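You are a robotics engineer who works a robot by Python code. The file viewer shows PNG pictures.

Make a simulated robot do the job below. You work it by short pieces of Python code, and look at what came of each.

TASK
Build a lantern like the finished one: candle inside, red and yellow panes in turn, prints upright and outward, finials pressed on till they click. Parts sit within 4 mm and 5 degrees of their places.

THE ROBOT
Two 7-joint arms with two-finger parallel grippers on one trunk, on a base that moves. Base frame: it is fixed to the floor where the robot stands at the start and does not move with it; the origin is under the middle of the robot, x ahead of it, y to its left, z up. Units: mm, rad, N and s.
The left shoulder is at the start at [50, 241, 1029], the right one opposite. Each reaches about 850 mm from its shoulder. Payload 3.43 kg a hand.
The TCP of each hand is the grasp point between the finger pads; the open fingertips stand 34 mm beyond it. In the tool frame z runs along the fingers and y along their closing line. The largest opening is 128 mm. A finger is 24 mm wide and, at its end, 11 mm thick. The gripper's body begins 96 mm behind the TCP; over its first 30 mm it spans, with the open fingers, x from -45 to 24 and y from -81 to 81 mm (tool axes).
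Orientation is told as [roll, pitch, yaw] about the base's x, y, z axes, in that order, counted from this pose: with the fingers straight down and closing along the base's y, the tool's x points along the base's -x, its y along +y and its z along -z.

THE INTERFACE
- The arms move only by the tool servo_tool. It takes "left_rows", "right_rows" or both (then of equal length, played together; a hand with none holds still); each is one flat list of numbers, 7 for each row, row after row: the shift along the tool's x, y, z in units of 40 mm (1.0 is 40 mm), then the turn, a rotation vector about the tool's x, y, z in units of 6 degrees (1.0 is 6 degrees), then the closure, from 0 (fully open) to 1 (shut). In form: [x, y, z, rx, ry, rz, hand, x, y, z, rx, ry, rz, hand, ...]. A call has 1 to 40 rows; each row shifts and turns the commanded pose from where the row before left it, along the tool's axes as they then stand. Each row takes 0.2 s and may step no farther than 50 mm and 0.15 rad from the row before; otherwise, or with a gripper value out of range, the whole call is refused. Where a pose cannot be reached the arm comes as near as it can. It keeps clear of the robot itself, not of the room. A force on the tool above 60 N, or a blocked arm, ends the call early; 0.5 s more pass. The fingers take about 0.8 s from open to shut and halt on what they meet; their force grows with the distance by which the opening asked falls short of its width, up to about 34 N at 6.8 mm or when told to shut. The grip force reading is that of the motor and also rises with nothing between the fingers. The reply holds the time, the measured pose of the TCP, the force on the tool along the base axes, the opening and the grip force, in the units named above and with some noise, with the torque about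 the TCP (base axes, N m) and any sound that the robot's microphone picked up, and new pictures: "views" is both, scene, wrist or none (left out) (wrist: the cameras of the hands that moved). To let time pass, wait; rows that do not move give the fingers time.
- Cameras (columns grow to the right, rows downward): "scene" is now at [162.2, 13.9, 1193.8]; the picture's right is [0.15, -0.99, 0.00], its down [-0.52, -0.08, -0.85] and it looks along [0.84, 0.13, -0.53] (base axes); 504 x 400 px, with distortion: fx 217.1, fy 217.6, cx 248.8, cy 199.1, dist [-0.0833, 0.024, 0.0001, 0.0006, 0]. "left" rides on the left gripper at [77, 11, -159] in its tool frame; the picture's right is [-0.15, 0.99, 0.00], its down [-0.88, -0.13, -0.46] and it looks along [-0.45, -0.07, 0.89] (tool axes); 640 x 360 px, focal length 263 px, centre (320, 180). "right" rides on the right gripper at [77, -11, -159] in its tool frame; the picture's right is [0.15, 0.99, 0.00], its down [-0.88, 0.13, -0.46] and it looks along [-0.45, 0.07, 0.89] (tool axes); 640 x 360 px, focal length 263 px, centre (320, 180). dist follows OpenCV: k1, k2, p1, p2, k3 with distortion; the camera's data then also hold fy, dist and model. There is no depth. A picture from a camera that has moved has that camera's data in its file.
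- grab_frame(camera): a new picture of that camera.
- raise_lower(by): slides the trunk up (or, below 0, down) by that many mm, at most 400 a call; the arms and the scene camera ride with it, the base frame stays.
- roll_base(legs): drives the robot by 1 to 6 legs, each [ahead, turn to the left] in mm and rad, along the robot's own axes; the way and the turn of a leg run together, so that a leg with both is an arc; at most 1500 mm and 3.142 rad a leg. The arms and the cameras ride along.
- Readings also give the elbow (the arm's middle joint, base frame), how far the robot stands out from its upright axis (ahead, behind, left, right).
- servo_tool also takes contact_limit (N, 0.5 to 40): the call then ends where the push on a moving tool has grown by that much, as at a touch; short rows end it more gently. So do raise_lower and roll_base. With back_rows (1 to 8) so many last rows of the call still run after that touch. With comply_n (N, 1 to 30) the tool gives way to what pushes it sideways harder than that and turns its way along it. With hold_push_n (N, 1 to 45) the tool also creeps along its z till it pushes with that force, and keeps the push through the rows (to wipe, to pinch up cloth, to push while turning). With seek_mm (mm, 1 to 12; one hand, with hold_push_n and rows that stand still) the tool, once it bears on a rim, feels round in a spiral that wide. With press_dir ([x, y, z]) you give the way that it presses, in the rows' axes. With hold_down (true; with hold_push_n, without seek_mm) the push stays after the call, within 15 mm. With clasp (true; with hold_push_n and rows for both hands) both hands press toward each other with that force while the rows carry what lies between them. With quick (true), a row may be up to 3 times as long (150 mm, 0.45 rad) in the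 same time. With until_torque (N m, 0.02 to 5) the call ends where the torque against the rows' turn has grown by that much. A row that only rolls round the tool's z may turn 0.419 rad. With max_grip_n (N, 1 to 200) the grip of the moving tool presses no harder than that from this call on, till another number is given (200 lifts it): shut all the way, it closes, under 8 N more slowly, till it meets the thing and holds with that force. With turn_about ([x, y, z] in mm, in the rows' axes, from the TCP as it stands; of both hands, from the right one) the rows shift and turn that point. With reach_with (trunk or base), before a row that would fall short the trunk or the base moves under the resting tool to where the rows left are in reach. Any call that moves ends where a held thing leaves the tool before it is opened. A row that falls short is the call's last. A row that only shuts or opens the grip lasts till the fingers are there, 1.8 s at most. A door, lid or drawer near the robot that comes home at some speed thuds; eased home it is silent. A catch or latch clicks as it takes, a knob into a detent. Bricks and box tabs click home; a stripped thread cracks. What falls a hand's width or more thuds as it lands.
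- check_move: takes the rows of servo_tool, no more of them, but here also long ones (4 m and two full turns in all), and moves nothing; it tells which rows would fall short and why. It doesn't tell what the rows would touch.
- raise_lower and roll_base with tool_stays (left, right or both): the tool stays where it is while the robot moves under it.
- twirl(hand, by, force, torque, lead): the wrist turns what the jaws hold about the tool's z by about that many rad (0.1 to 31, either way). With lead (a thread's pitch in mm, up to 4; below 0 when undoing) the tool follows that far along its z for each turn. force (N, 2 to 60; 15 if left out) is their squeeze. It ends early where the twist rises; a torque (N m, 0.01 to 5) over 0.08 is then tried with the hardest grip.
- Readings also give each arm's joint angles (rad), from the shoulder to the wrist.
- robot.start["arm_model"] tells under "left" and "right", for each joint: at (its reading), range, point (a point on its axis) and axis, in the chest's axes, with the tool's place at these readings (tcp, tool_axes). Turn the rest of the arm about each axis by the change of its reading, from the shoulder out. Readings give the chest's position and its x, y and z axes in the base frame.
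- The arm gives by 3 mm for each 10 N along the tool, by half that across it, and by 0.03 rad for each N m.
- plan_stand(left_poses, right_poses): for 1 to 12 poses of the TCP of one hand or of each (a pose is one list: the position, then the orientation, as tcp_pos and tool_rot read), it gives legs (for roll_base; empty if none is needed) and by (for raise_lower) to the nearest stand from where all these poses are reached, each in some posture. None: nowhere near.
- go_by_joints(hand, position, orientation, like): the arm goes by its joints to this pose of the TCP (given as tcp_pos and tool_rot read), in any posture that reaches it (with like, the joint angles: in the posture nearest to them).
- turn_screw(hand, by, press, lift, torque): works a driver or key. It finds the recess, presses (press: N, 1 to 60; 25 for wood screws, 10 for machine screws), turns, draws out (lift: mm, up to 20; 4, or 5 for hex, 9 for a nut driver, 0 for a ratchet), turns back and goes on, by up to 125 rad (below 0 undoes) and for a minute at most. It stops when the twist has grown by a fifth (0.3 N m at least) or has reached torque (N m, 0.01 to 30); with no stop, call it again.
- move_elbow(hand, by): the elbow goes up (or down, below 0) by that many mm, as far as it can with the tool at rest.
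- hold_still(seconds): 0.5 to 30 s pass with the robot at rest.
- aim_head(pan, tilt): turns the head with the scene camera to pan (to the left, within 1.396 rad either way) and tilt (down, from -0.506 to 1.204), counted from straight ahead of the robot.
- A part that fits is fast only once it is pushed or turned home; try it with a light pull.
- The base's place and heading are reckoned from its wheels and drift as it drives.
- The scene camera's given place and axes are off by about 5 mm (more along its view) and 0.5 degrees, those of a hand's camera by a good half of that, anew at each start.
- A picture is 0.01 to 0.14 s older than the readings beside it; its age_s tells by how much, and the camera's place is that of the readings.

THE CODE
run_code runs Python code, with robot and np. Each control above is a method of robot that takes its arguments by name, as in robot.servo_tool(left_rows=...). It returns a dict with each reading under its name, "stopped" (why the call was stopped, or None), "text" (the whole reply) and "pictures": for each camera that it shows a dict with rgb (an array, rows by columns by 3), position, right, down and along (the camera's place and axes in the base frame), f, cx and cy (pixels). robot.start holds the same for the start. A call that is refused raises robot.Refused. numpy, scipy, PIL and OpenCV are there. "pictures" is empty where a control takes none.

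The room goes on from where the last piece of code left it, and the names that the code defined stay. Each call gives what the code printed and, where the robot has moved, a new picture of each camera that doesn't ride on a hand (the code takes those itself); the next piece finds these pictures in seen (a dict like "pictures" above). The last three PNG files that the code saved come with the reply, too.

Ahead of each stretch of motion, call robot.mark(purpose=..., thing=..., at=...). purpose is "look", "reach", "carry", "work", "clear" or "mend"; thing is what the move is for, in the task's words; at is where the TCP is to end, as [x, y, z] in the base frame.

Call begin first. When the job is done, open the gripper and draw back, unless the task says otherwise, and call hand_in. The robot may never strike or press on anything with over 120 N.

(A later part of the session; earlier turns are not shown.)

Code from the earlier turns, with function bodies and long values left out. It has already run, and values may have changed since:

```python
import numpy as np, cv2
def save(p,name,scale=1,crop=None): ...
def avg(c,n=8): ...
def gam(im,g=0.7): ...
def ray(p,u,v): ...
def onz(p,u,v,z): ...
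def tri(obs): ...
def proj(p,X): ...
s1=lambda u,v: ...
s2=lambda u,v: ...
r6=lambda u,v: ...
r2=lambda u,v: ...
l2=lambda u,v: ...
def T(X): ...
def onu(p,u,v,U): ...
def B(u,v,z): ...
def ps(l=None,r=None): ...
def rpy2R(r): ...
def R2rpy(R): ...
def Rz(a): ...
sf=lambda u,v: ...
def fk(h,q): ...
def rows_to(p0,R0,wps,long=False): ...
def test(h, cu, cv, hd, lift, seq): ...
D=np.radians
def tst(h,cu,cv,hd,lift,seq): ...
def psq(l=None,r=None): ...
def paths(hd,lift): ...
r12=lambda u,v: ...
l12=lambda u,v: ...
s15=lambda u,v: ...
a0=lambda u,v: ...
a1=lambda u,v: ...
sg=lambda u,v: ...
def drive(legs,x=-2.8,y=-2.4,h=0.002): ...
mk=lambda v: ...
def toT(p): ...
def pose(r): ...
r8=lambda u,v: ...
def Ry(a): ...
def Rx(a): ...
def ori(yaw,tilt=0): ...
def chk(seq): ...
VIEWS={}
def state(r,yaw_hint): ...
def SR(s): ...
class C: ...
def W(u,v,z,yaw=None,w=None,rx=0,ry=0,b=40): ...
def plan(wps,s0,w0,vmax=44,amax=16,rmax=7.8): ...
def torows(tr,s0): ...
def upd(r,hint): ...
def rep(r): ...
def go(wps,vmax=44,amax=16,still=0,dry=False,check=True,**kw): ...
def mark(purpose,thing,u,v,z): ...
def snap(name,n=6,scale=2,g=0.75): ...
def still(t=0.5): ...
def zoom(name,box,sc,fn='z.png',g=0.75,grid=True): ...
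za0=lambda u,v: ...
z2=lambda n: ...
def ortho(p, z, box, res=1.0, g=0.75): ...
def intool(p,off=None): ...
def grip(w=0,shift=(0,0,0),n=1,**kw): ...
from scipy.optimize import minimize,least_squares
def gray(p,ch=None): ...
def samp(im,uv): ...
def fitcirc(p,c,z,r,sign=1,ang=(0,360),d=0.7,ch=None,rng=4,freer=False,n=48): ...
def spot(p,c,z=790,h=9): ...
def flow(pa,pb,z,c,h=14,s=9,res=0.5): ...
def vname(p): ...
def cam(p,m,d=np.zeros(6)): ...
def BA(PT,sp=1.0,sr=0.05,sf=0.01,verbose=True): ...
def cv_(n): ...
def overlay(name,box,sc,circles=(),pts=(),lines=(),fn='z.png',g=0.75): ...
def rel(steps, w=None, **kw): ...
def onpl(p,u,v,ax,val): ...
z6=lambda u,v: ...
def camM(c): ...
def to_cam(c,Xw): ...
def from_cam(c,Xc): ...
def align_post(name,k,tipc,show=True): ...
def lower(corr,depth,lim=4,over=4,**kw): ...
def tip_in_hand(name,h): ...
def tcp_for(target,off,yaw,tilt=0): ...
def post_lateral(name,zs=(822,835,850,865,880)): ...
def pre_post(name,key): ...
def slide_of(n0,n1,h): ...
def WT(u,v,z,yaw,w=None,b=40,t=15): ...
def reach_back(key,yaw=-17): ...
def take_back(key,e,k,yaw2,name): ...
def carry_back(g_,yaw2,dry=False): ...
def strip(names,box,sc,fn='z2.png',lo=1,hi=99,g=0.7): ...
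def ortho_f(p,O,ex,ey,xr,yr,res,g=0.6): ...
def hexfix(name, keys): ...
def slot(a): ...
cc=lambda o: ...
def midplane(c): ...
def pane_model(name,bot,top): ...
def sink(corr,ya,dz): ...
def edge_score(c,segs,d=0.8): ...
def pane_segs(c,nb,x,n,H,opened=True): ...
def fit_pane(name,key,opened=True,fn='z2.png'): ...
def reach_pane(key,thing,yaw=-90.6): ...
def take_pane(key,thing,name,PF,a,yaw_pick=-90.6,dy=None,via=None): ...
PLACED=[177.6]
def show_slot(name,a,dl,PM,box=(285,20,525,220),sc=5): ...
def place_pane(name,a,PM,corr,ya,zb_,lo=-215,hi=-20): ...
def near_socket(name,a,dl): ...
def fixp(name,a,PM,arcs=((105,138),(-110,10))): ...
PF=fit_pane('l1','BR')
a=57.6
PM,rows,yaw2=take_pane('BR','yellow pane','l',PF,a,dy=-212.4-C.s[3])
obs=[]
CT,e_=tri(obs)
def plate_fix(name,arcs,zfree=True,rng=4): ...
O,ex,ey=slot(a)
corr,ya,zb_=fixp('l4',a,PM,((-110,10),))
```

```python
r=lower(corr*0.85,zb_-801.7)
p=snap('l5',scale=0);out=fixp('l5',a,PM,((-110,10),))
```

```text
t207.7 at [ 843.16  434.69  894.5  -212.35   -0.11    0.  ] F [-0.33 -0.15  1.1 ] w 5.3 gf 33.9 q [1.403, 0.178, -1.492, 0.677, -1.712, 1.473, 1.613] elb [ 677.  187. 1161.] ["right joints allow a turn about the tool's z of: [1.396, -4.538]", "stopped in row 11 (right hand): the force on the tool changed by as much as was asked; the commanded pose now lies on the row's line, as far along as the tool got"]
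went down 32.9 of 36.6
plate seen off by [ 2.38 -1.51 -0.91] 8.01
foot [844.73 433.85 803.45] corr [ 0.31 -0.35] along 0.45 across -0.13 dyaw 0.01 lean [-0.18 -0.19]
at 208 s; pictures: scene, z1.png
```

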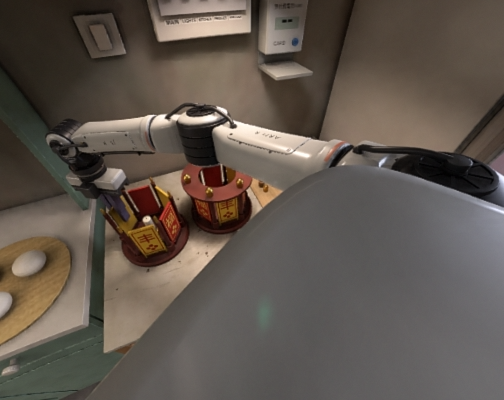

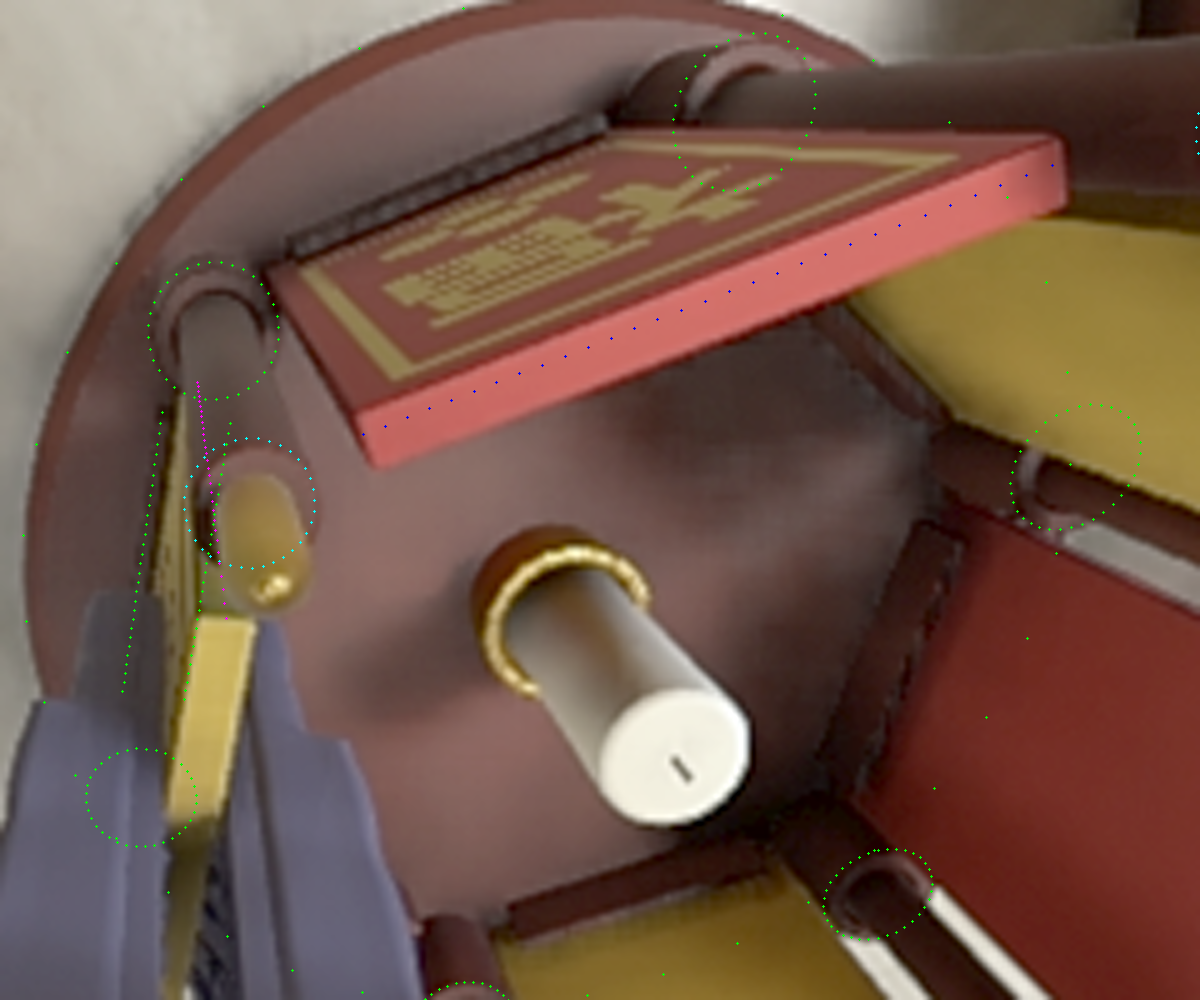

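```python
PLACED.append(57.6)
r=reach_pane('FR',('yellow pane','red pane'))
p=snap('m1');PF=fit_pane('m1','FR')
```

```text
t208.4 at [ 843.61  434.32  894.5  -212.35   -0.11    0.  ] F [ 1.26 -0.39  0.3 ] w 20.1 gf 0.0 q [1.403, 0.178, -1.492, 0.675, -1.712, 1.473, 1.611] elb [ 677.  187. 1161.] ["right joints allow a turn about the tool's z of: [1.396, -4.538]"]
t213.7 at [ 647.94 -225.64  882.    -90.93    0.17    0.29] F [ 0.44  0.24 -0.3 ] w 28.2 gf 0.2 q [1.606, 2.328, -1.85, 1.911, -1.677, 1.337, -1.408] elb [ 353. -251. 1190.] ["right joints allow a turn about the tool's z of: [4.538, -1.571]"]
pane fit [ 0.27 -0.86 -0.82] 19.4 near foot [ 645.84 -195.62  793.38] lateral -0.02 px [323.58  99.39]
at 214 s; pictures: scene, r.png, z2.png
```

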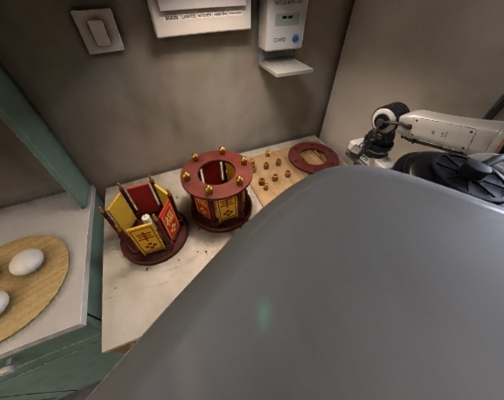

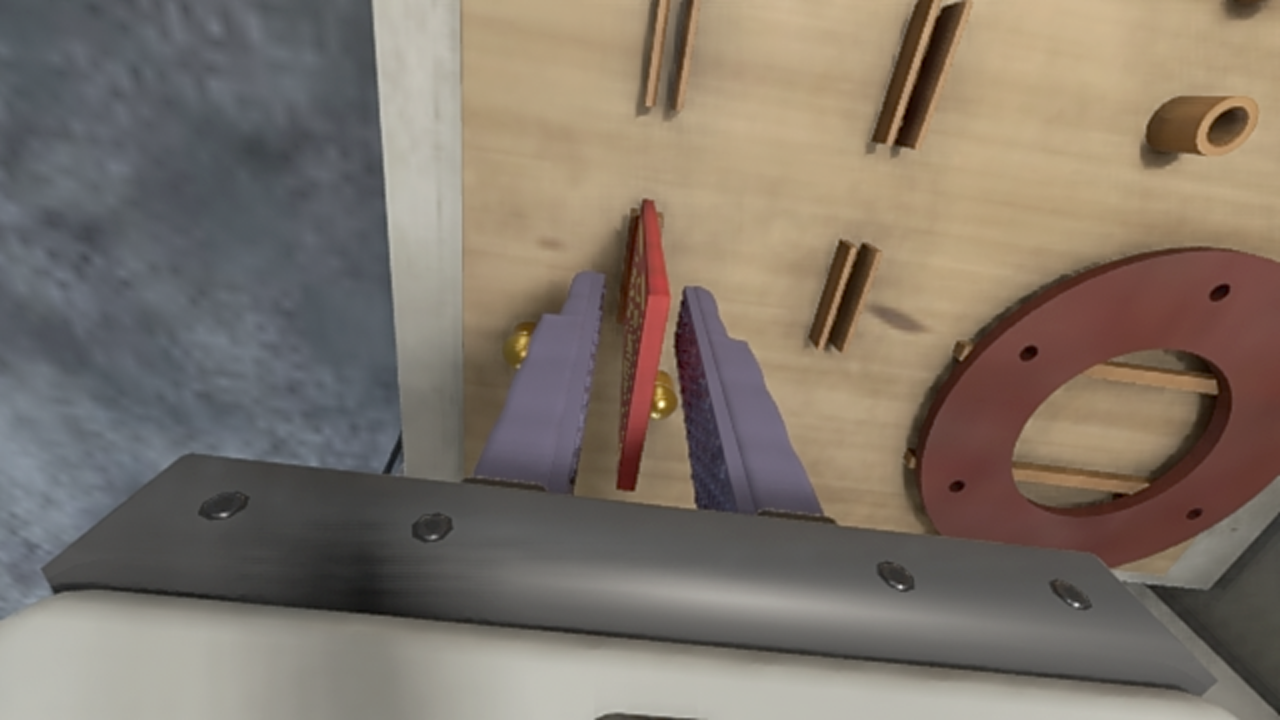

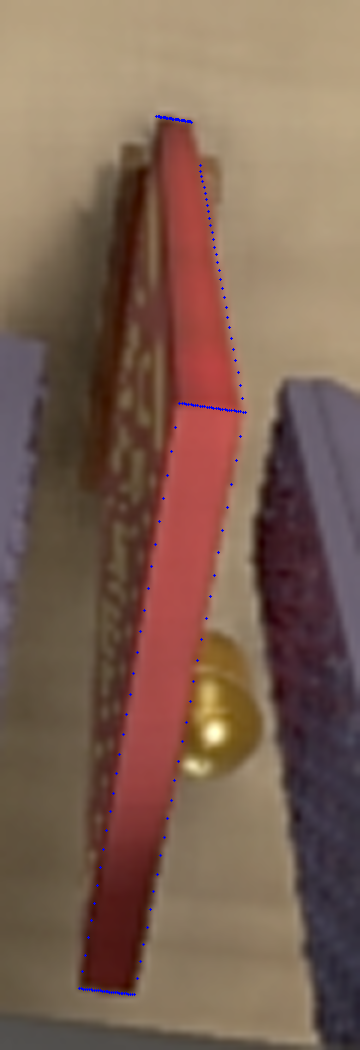

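```python
a=117.6
PM,rows,yaw2=take_pane('FR','red pane','m',PF,a,dy=-152.4-C.s[3])
if rows is None: corr,ya,zb_=fixp('m3',a,PM,((-110,20),))
```

```text
t214.9 at [ 647.61 -225.79  881.9   -90.93    0.17    0.29] F [-0.42 -0.14  0.2 ] w 4.9 gf 33.5 q [1.606, 2.328, -1.85, 1.911, -1.677, 1.335, -1.41] elb [ 353. -251. 1190.] ["right joints allow a turn about the tool's z of: [4.538, -1.571]"]
pane fit [ 0.49 -0.82 -0.03] 16.7 near foot [ 645.19 -195.39  794.17] lateral -0.31 px [323.37  99.11]
open [  3.27 -73.7  240.45] closed [  3.06 -73.63 239.37]
26 every row is in reach
t220.5 at [ 766.93  436.68 1059.2  -152.29    0.23   -0.06] F [ 0.19  0.58 -0.6 ] w 4.9 gf 34.1 q [1.709, 0.298, -1.492, 1.119, -1.506, 1.74, 0.892] elb [ 690.  153. 1248.] ["right joints allow a turn about the tool's z of: [2.094, -3.84]"]
plate seen off by [ 3.91 -0.79 -1.29] 4.61
foot [768.21 436.94 970.14] corr [4.63 0.37] along 4.28 across -1.82 dyaw -0.22 lean [0.26 0.09]
at 221 s; pictures: scene, z2.png, r.png, z1.png
```

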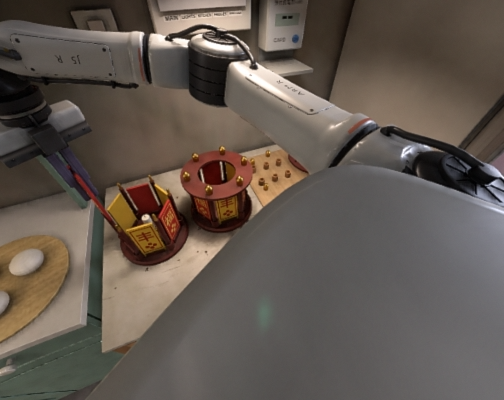

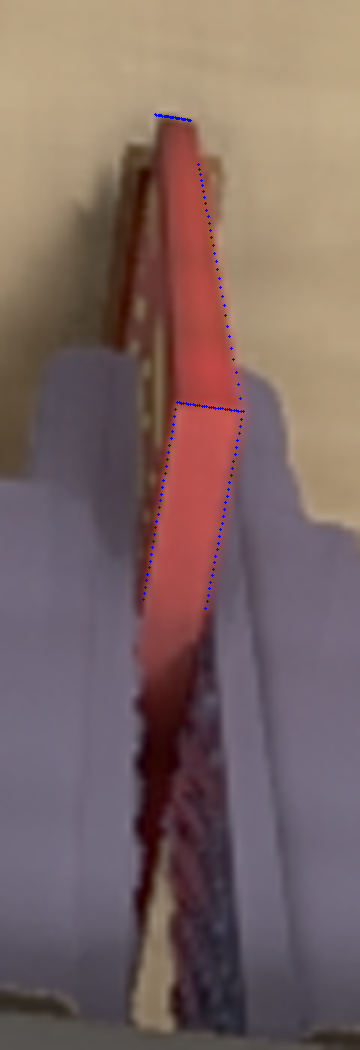

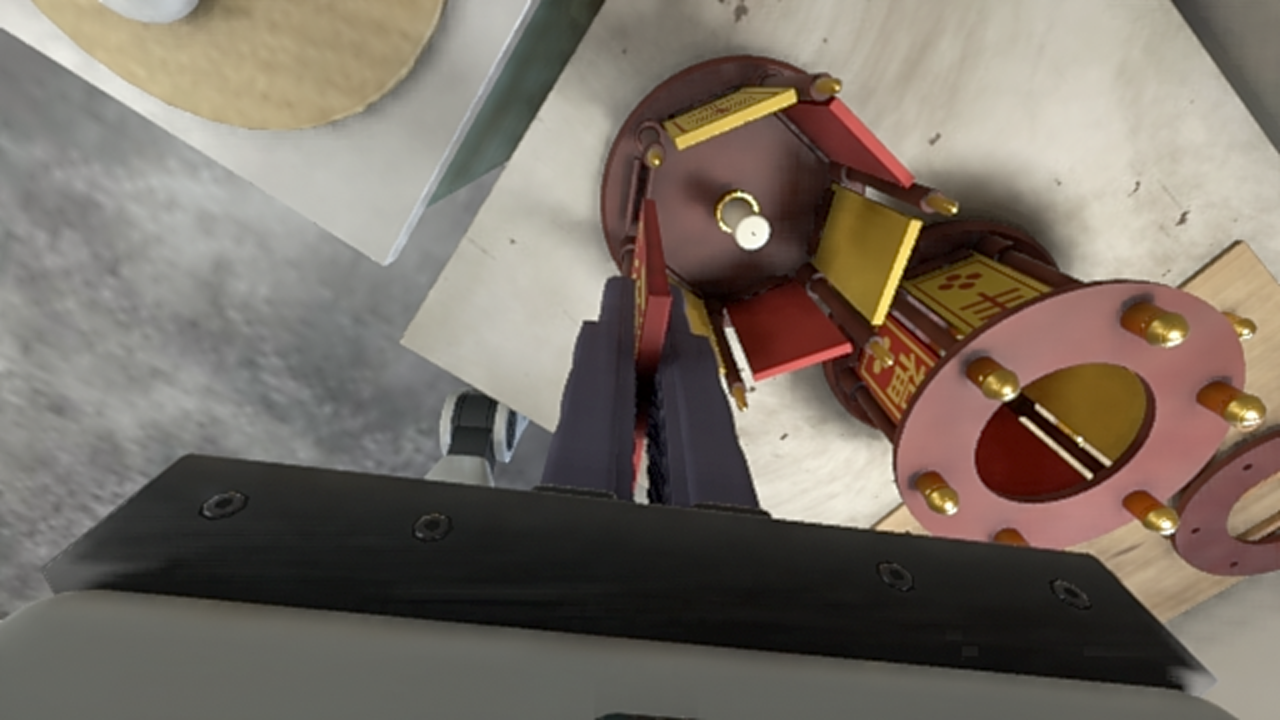

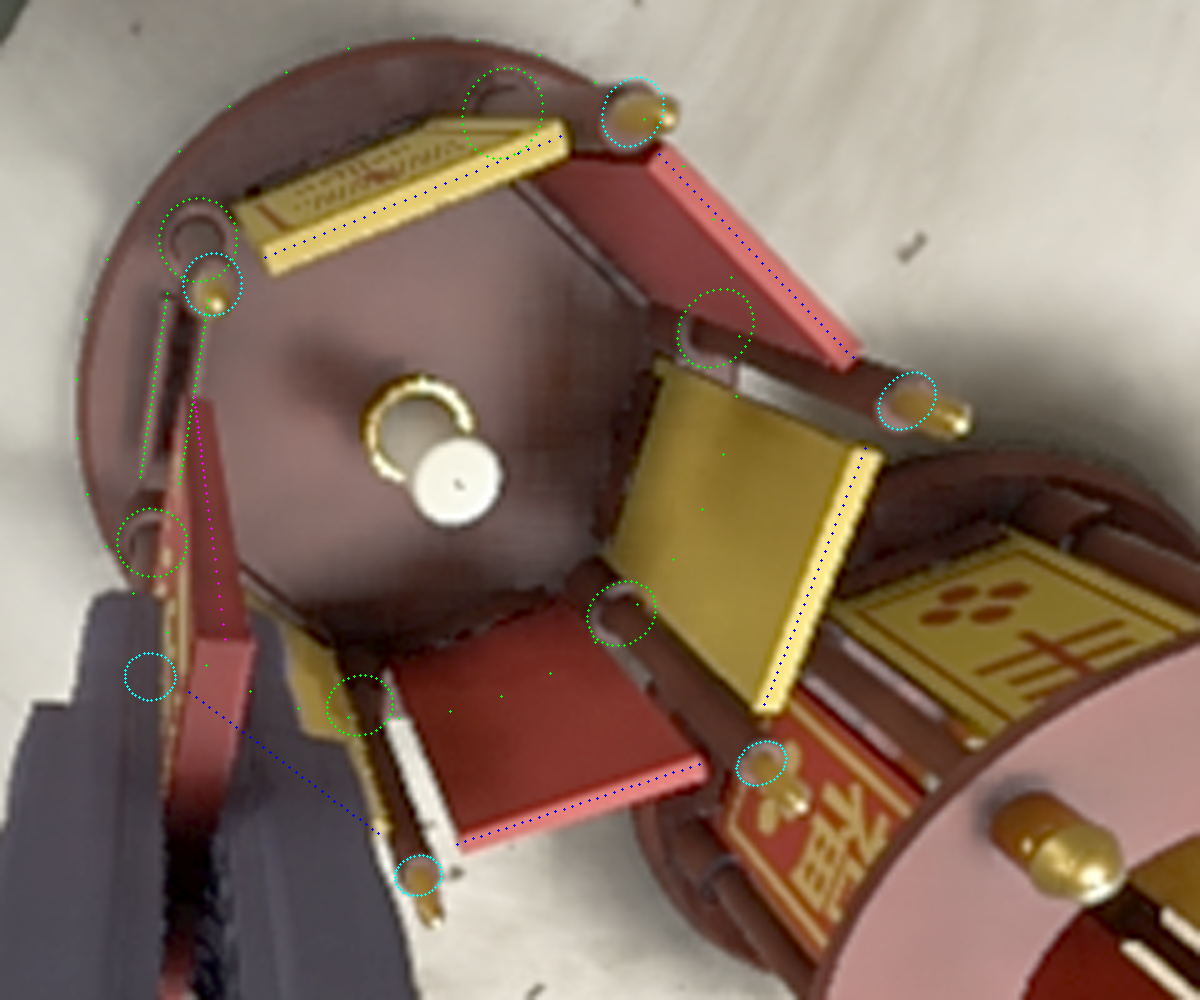

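```python
O,ex,ey=slot(a)
r=sink(corr+(0.6*ey)[:2],ya,zb_-839)
p=snap('m4',scale=0);corr,ya,zb_=fixp('m4',a,PM,((-110,10),))
if np.linalg.norm(corr)<3:
    r=lower(corr*0.85+0.3*ey[:2],zb_-801.7)
    p=snap('m5');out=fixp('m5',a,PM,((-110,10),))
```

```text
t222.4 at [ 771.06  437.28  926.7  -152.18    0.34   -0.17] F [0.45 0.34 0.5 ] w 4.9 gf 34.4 q [1.497, 0.312, -1.576, 1.143, -1.623, 1.522, 0.894] elb [ 693.  147. 1181.] ["right joints allow a turn about the tool's z of: [2.094, -3.84]"]
plate seen off by [ 1.93 -0.82  0.27] 6.2
foot [769.32 437.1  839.22] corr [1.53 0.18] along 1.44 across -0.55 dyaw -0.11 lean [0.38 0.05]
t225.3 at [ 772.63  438.26  891.1  -152.18    0.23   -0.06] F [-0.16 -1.09  1.  ] w 4.9 gf 34.5 q [1.442, 0.298, -1.599, 1.108, -1.655, 1.461, 0.878] elb [ 695.  150. 1163.] ["right joints allow a turn about the tool's z of: [2.094, -3.84]", "stopped in row 12 (right hand): the force on the tool changed by as much as was asked; the commanded pose now lies on the row's line, as far along as the tool got"]
went down 35.6 of 37.3
plate seen off by [ 1.91  0.9  -0.37] 6.65
foot [771.01 439.11 802.94] corr [-0.17 -0.12] along -0.21 across -0.03 dyaw -0.05 lean [0.34 0.08]
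at 225 s; pictures: scene, r.png, z1.png
```

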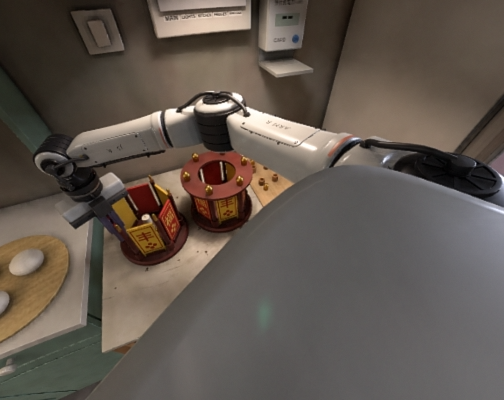

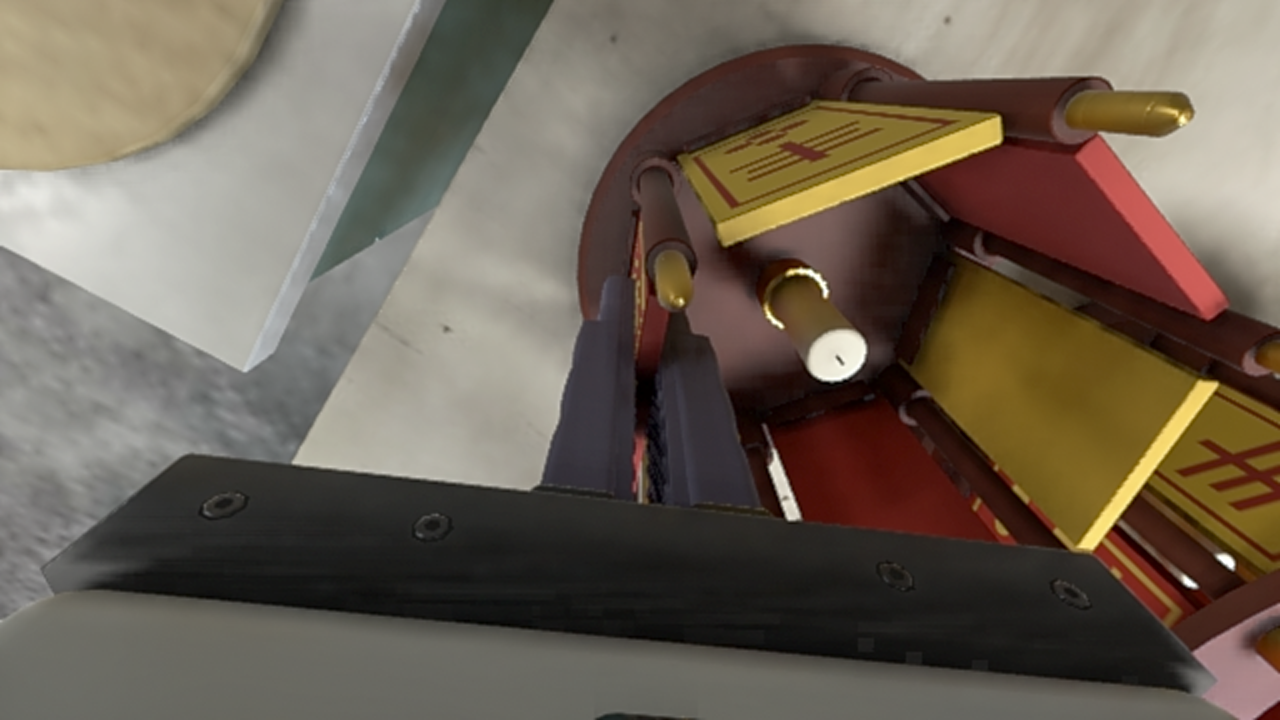

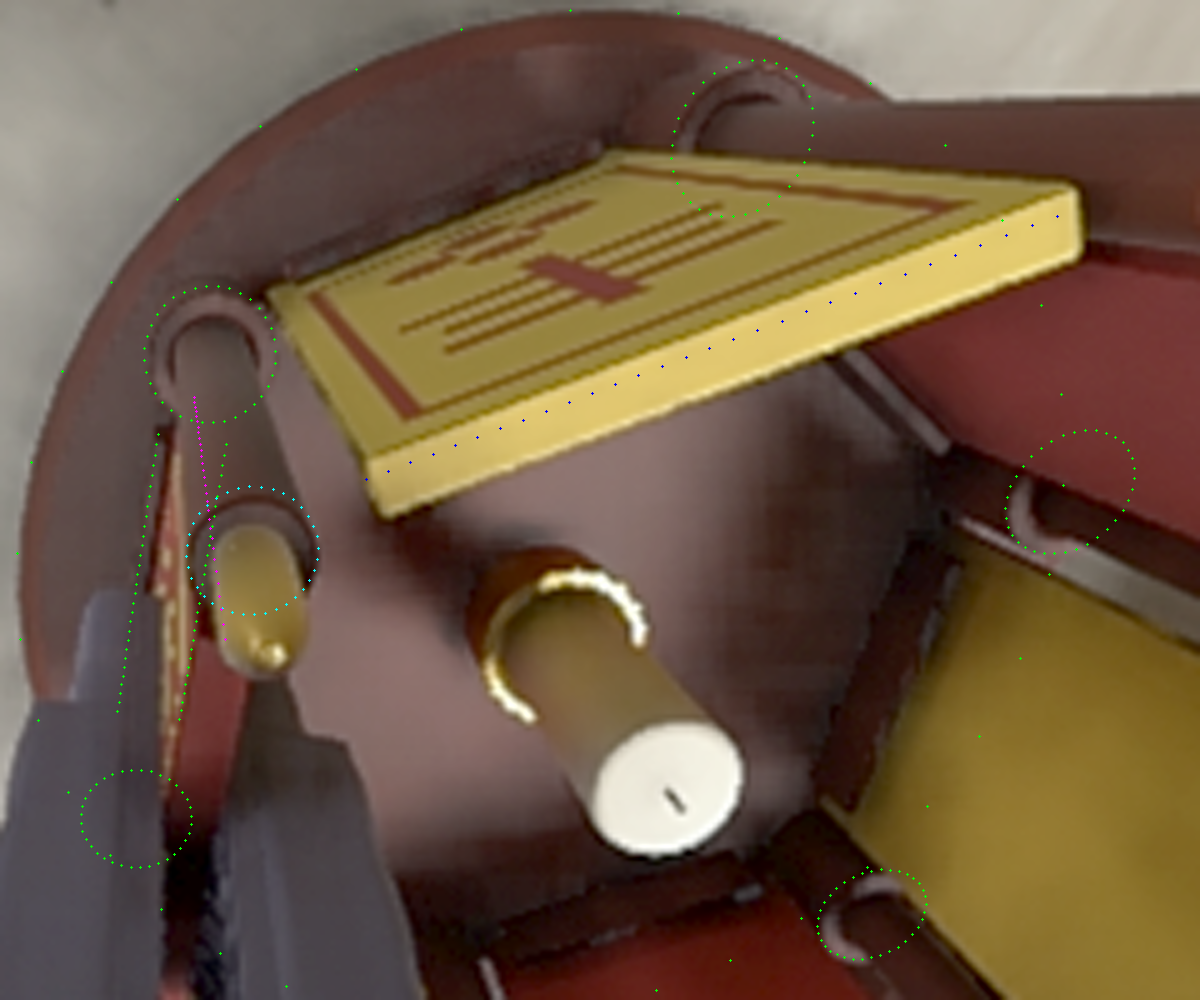

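```python
ims=[ortho(cv_(n),812,(800,1050,-410,-160),0.5,0.6) for n in ('a2','d2b','g1','l1','m1','c1')]
save(np.vstack([np.hstack(ims[:3]),np.hstack(ims[3:])]),'z1.png',1)
zoom('m1',(440,110,640,300),6,'z2.png',g=.5);zoom('g1',(0,0,280,210),5,'z3.png',g=.5)
```

```text
z2.png box (440, 110, 640, 300) scale 6
z3.png box (0, 0, 280, 210) scale 5
at 225 s; pictures: z1.png, z2.png, z3.png
```

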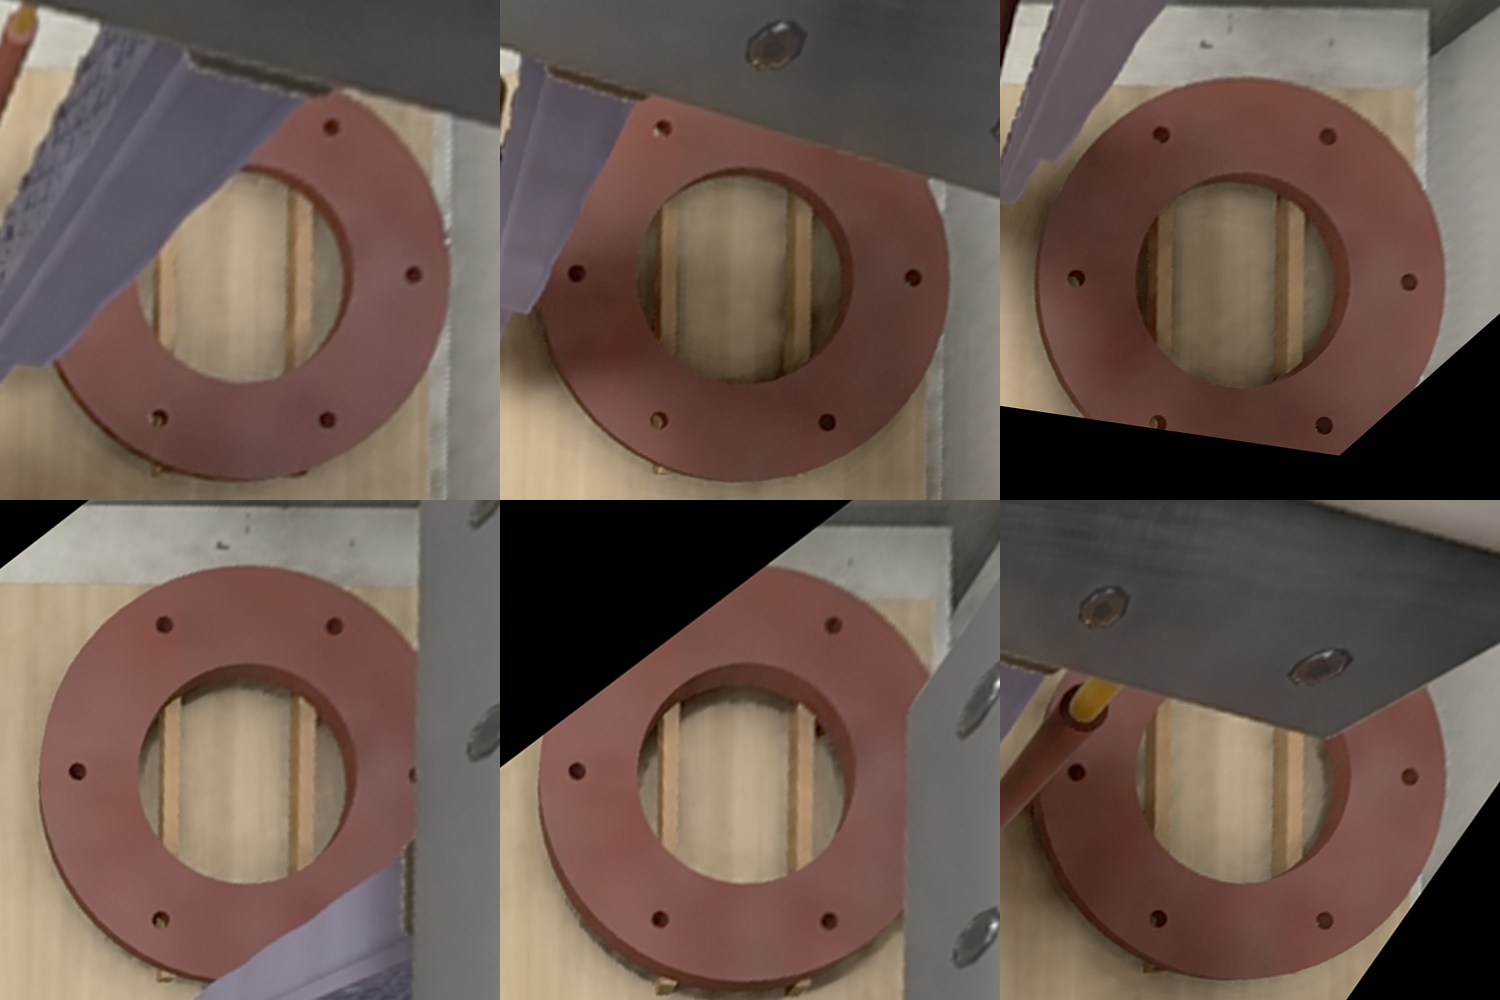

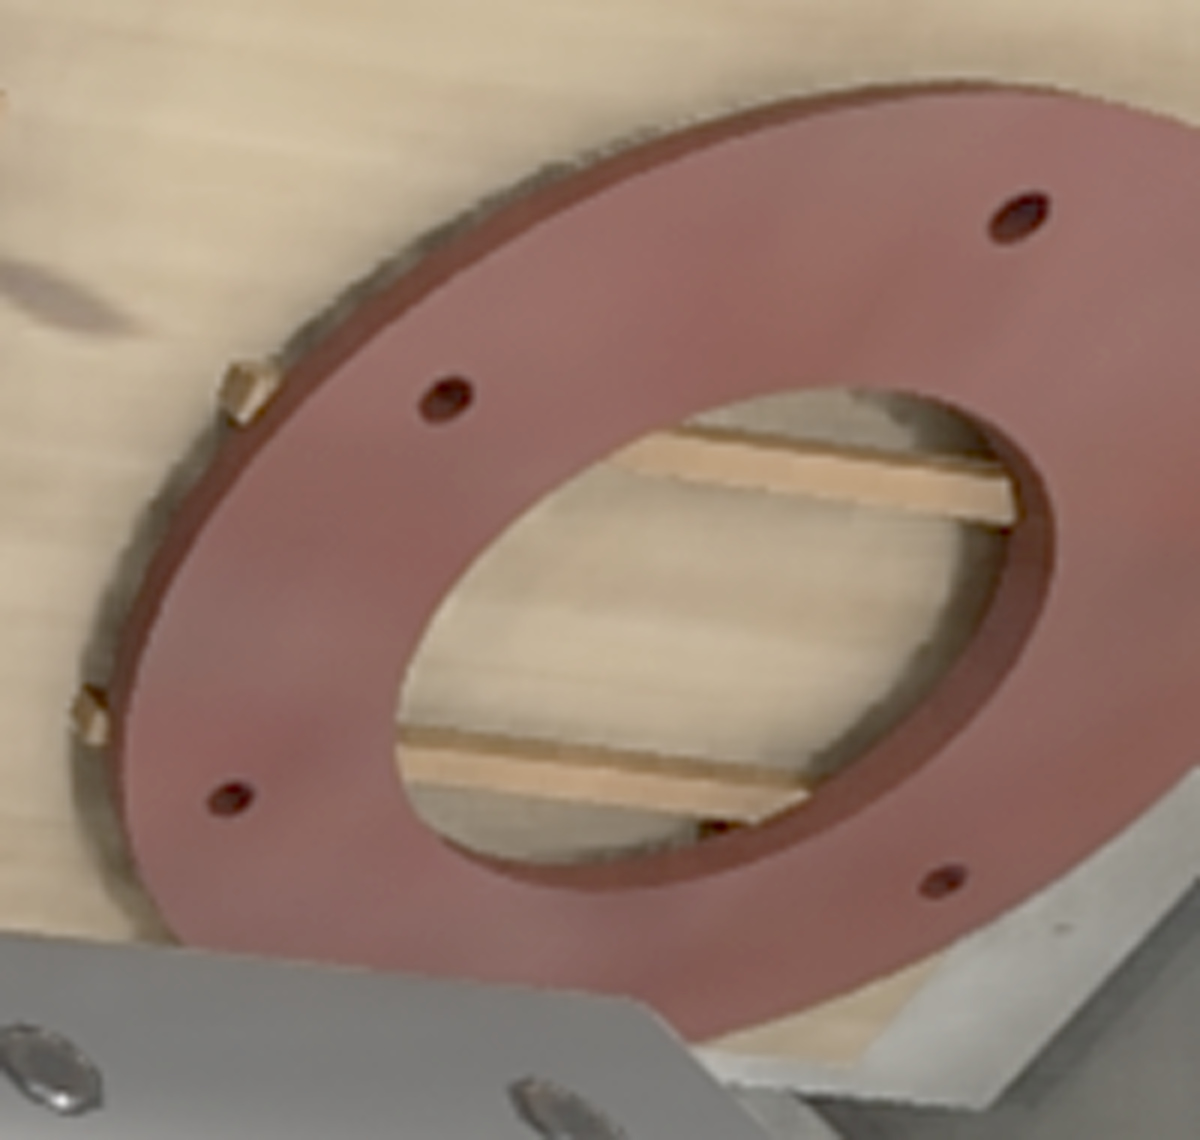

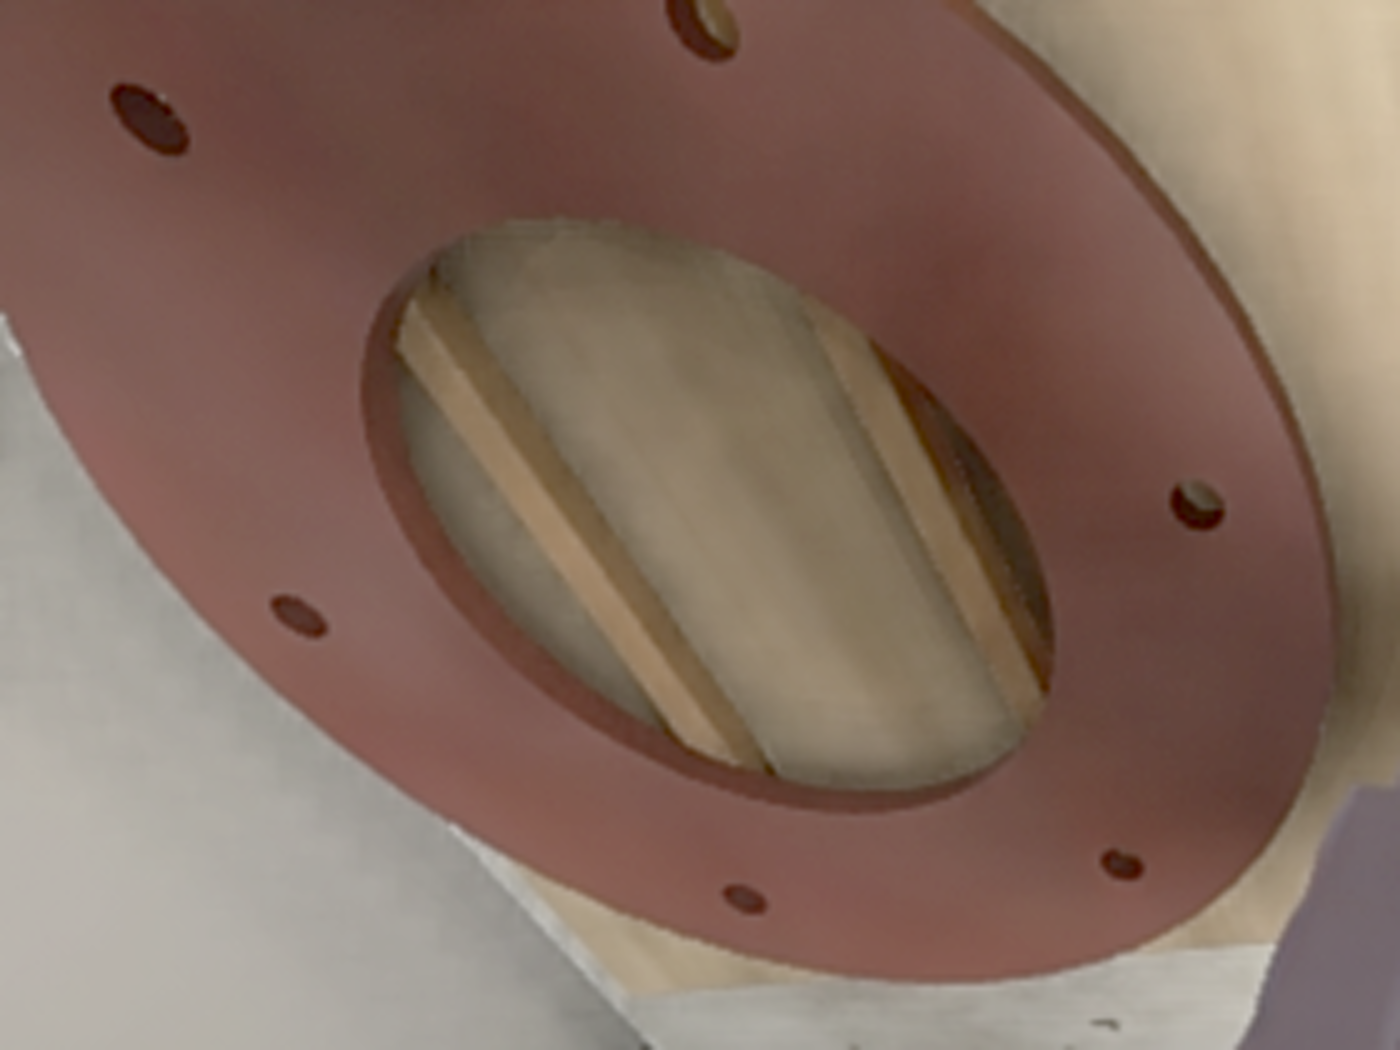

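```python
def darkspot(c,p0,z,r=4.5,rng=4): return fitcirc(c,p0,z,r,sign=1,rng=rng,ch=[1,0,0],d=.6)
def fit_ring(name,c0,z0,a0_,holes=range(6),cam_=None,rng=4):
    c=cam_ or cv_(name);obs=[]
    for i in holes:
        a=D(a0_+60*i);p0=np.array(c0[:2])+85.2*np.array([np.cos(a),np.sin(a)])
        h,q=darkspot(c,p0,z0,rng=rng)
        if q>0.8: obs.append((i,proj(c,[*h,z0])[0]))
    def f(x): return np.concatenate([proj(c,[x[0]+85.2*np.cos(D(x[3]+60*i)),x[1]+85.2*np.sin(D(x[3]+60*i)),x[2]])[0]-uv for i,uv in obs])
    o=least_squares(f,[c0[0],c0[1],z0,a0_]);print(name,o.x,[i for i,_ in obs],'res',np.abs(o.fun).max().round(2));return o.x
RP=[fit_ring(n,(913,-282),811,29.3,hs) for n,hs in (('a2',[2,3,4,5]),('d2b',[0,1,2,3,4]),('g1',[0,1,3,4,5]),('l1',[0,1,2,5]),('m1',[1,2,3,5]),('d1',[2,3,4]),('f1',[0,1,2,5]))]
RP0=np.median(RP,0);print(RP0)
c=cv_('d2b');x=RP[1];print(fitcirc(c,x,x[2],54,sign=-1,ang=(90,230),freer=True,rng=1,ch=[0,1,0]),fitcirc(c,x,x[2],103,sign=1,ang=(230,300),freer=True,rng=1,ch=[0,1,0]))
c=cv_('m1');x=RP[4];im=np.sqrt(gray(c,[0,1,0])+2);aa=D(np.linspace(-25,15,20));e=np.stack([np.cos(aa),np.sin(aa),0*aa],1)
zs=np.arange(2,14,.1);print('thick',zs[np.argmax([np.mean(samp(im,proj(c,x[:3]-[0,0,d_+.6]+54.3*e))-samp(im,proj(c,x[:3]-[0,0,d_-.6]+54.3*e))) for d_ in zs])])
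print('hole r',[fitcirc(cv_('d2b'),RP[1][:2]+85.2*np.array([np.cos(D(RP[1][3]+60*i)),np.sin(D(RP[1][3]+60*i))]),RP[1][2],4.5,rng=1,freer=True,ch=[1,0,0],d=.6)[0][2].round(2) for i in (1,3,4)])
```

```text
a2 [ 915.66 -284.91  807.96   29.4 ] [2, 3, 4, 5] res 0.15
d2b [ 913.95 -284.43  808.77   29.14] [0, 1, 2, 3, 4] res 0.45
g1 [ 911.98 -285.05  807.36   29.34] [0, 1, 3, 4, 5] res 0.13
l1 [ 913.6  -283.78  811.92   29.38] [0, 1, 2, 5] res 0.16
m1 [ 914.8  -283.58  811.15   29.48] [1, 2, 3, 5] res 0.36
d1 [ 915.23 -284.71  807.93   29.21] [2, 3, 4] res 0.1
f1 [ 911.97 -284.65  807.91   29.21] [0, 1, 2, 5] res 0.14
[ 913.95 -284.65  807.96   29.34]
(array([ 910.9 , -281.56,   49.19]), np.float64(0.31167158689114244)) (array([ 913.46, -284.78,  103.11]), np.float64(1.740238473013049))
thick 13.60000000000001
hole r [np.float64(4.26), np.float64(4.28), np.float64(4.11)]
at 225 s; pictures: none, as the robot has not moved
```

```python
PLACED.append(117.6)
s=C.s.copy();mark('clear','red pane',s[0],s[1],1030)
r=grip(20,n=1);s=C.s.copy()
gu,gv=914-78.6,-284.5+78.6*np.sin(D(0.7))
mark('reach','top ring',gu,gv,832)
r=go([W(s[0],s[1],1035,s[3],w=20,b=22),W(790,50,1035,-115,w=55,b=100),W(gu,gv,960,-90.7,w=64,b=60),W(gu,gv,856,-90.7)],still=1)
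p=snap('n1');x=fit_ring('n1',(914,-284.5),809,29.3,[0,1,2,5])
```

```text
t226.1 at [ 772.63  438.26  891.   -152.18    0.23   -0.06] F [-0.01 -0.1   0.6 ] w 20.2 gf 0.0 q [1.442, 0.3, -1.599, 1.108, -1.655, 1.461, 0.878] elb [ 695.  150. 1163.] ["right joints allow a turn about the tool's z of: [2.094, -3.84]"]
t231.6 at [ 834.24 -285.77  854.3   -91.1    -0.23   -0.29] F [0.66 1.01 0.4 ] w 63.0 gf 0.1 q [1.307, 1.616, -1.806, 0.918, -1.246, 1.192, -1.765] elb [ 565. -206. 1198.] ["right joints allow a turn about the tool's z of: [4.712, -1.222]"]
n1 [ 915.25 -283.87  810.79   29.37] [0, 1, 2, 5] res 0.14
at 232 s; pictures: scene, r.png
```

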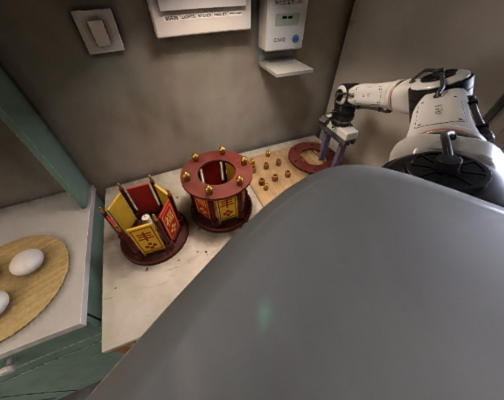

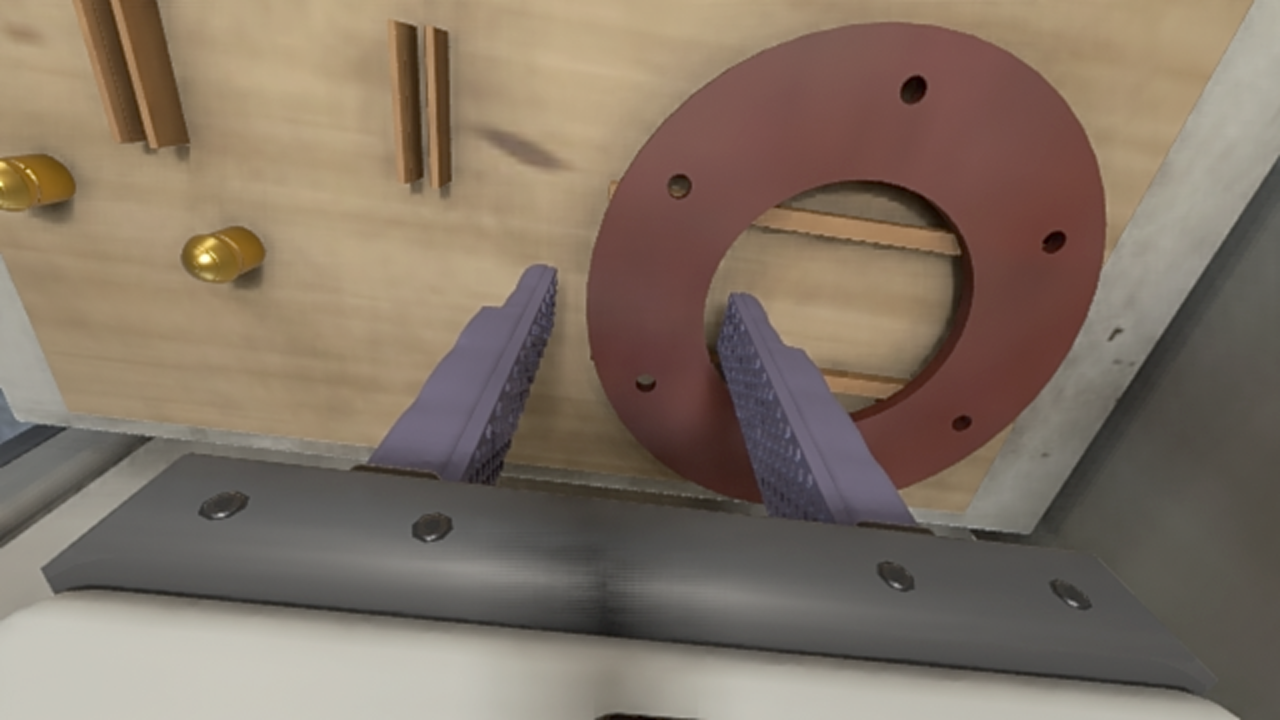

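```python
zn=zoom('n1',(255,120,395,200),10,'z1.png',g=.6);z0=zoom('a0',(215,115,425,190),7,'z2.png',g=.6)
c=cv_('n1');print('cam in tool',SR(c['s']).T@(c['position']-c['s'][:3]))
print(np.mean([SR(VIEWS[n]['s']).T@(cv_(n)['position']-VIEWS[n]['s'][:3]) for n in VIEWS],0),np.std([SR(VIEWS[n]['s']).T@(cv_(n)['position']-VIEWS[n]['s'][:3]) for n in VIEWS],0))
```

```text
z1.png box (255, 120, 395, 200) scale 10
z2.png box (215, 115, 425, 190) scale 7
cam in tool [  74.69  -13.44 -158.6 ]
[  75.18  -12.28 -157.95] [1.23 1.44 0.82]
at 232 s; pictures: z1.png, z2.png
```

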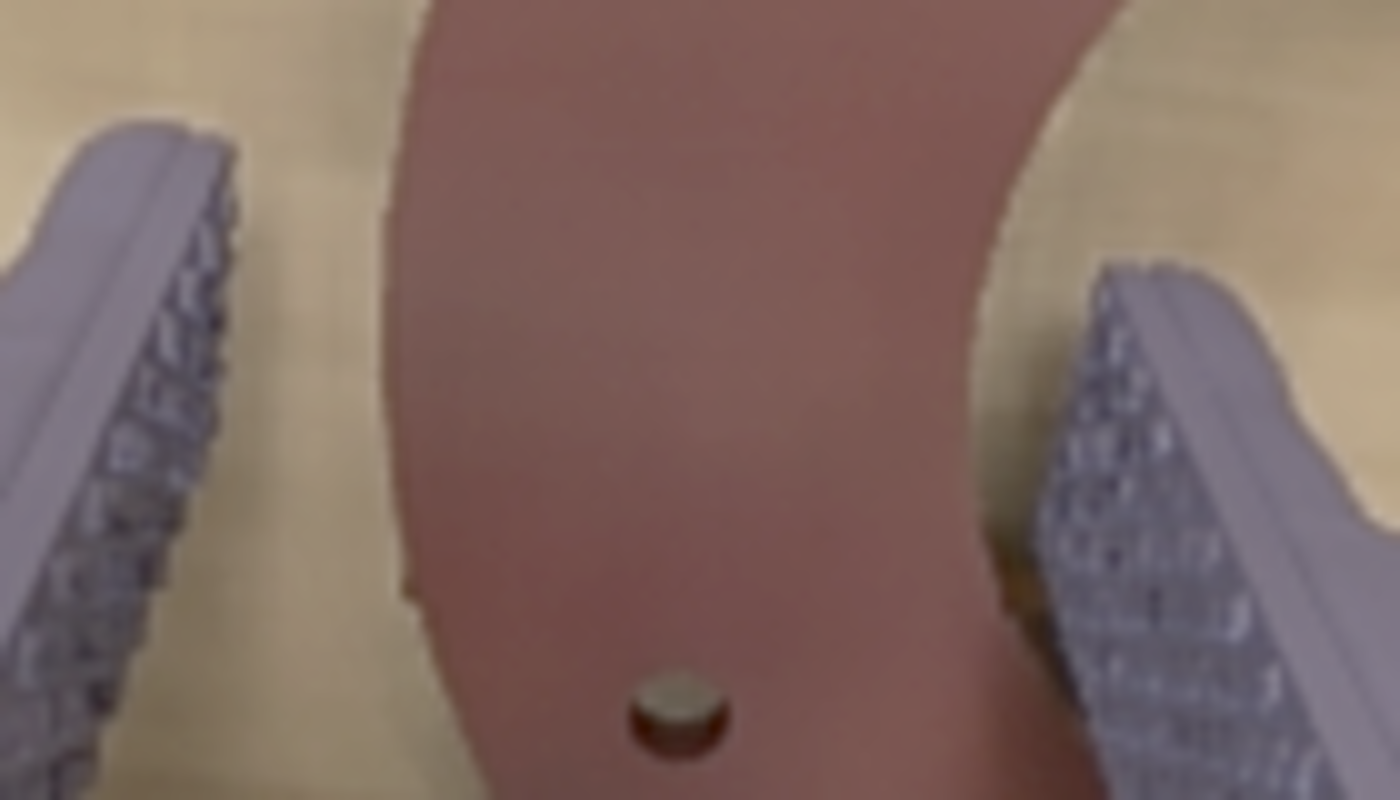

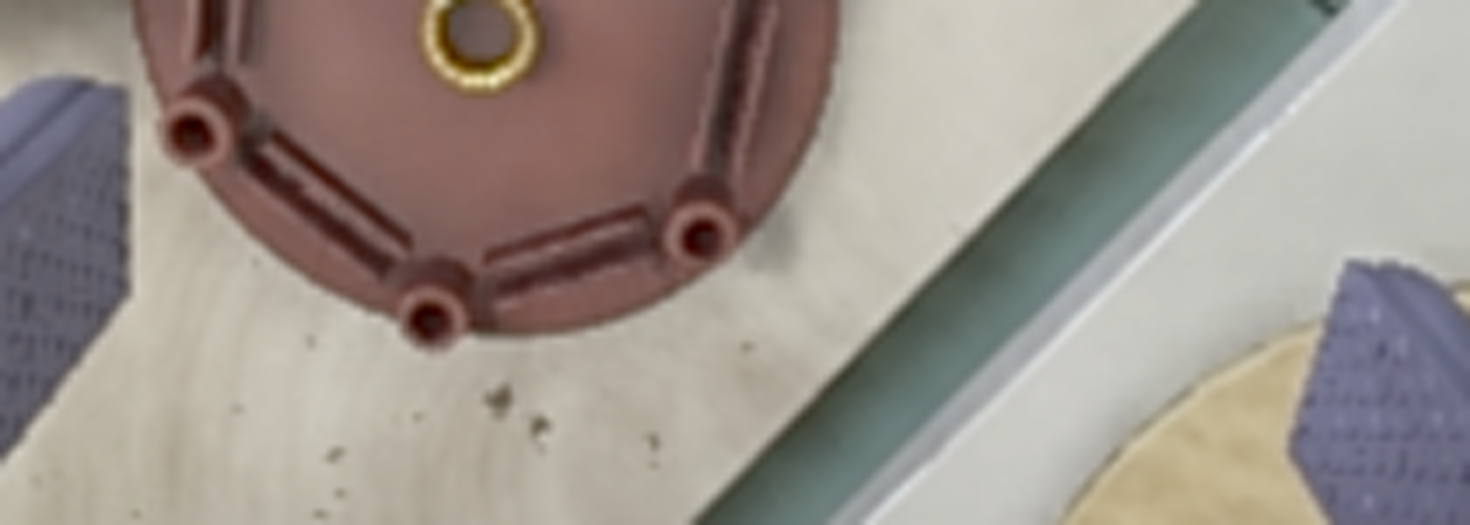

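```python
def tool_cam(n):
    c=cv_(n);R=SR(c['s']);q=dict(c);q['position']=np.array([75.2,-12.3,-158.])
    Mt=np.mean([SR(VIEWS[k]['s']).T@camM(cv_(k)) for k in VIEWS],0);U,_,Vt=np.linalg.svd(Mt);q['right'],q['down'],q['along']=(U@Vt).T
    return q
TC=tool_cam('n1')
def tcs(y): q=dict(TC);q['position']=TC['position']-[0,y,0];return q
print('near corner R',tri([(tcs(31.5),*zn(1103,268)[1:]),(tcs(64.1),*z0(1347,262)[1:]),(tcs(-31.5),*zn(236,145)[1:]),(tcs(-64.1),*z0(128,92)[1:])]))
print('far corner',tri([(tcs(31.5),*zn(1032,530)[1:]),(tcs(64.1),*z0(1288,445)[1:]),(tcs(-64.1),*z0(131,295)[1:])]))
t,n=midplane(c);cen=np.r_[x[:2],x[2]-4];xt=SR(c['s'])[:,0]
print('ring centre from mid-plane',(cen-t)@n,'along x from camera',(cen-c['position'])@xt,'depth',c['position'][2]-x[2])
```

```text
near corner R (array([14.1 , -0.09, 24.81]), [0.3, 0.3, 0.4, 0.3])
far corner (array([-8.39,  0.1 , 25.91]), [0.3, 0.2, 0.4])
ring centre from mid-plane 82.31482874821893 along x from camera -70.99118650070696 depth 201.78604992650378
at 232 s; pictures: none, as the robot has not moved
```

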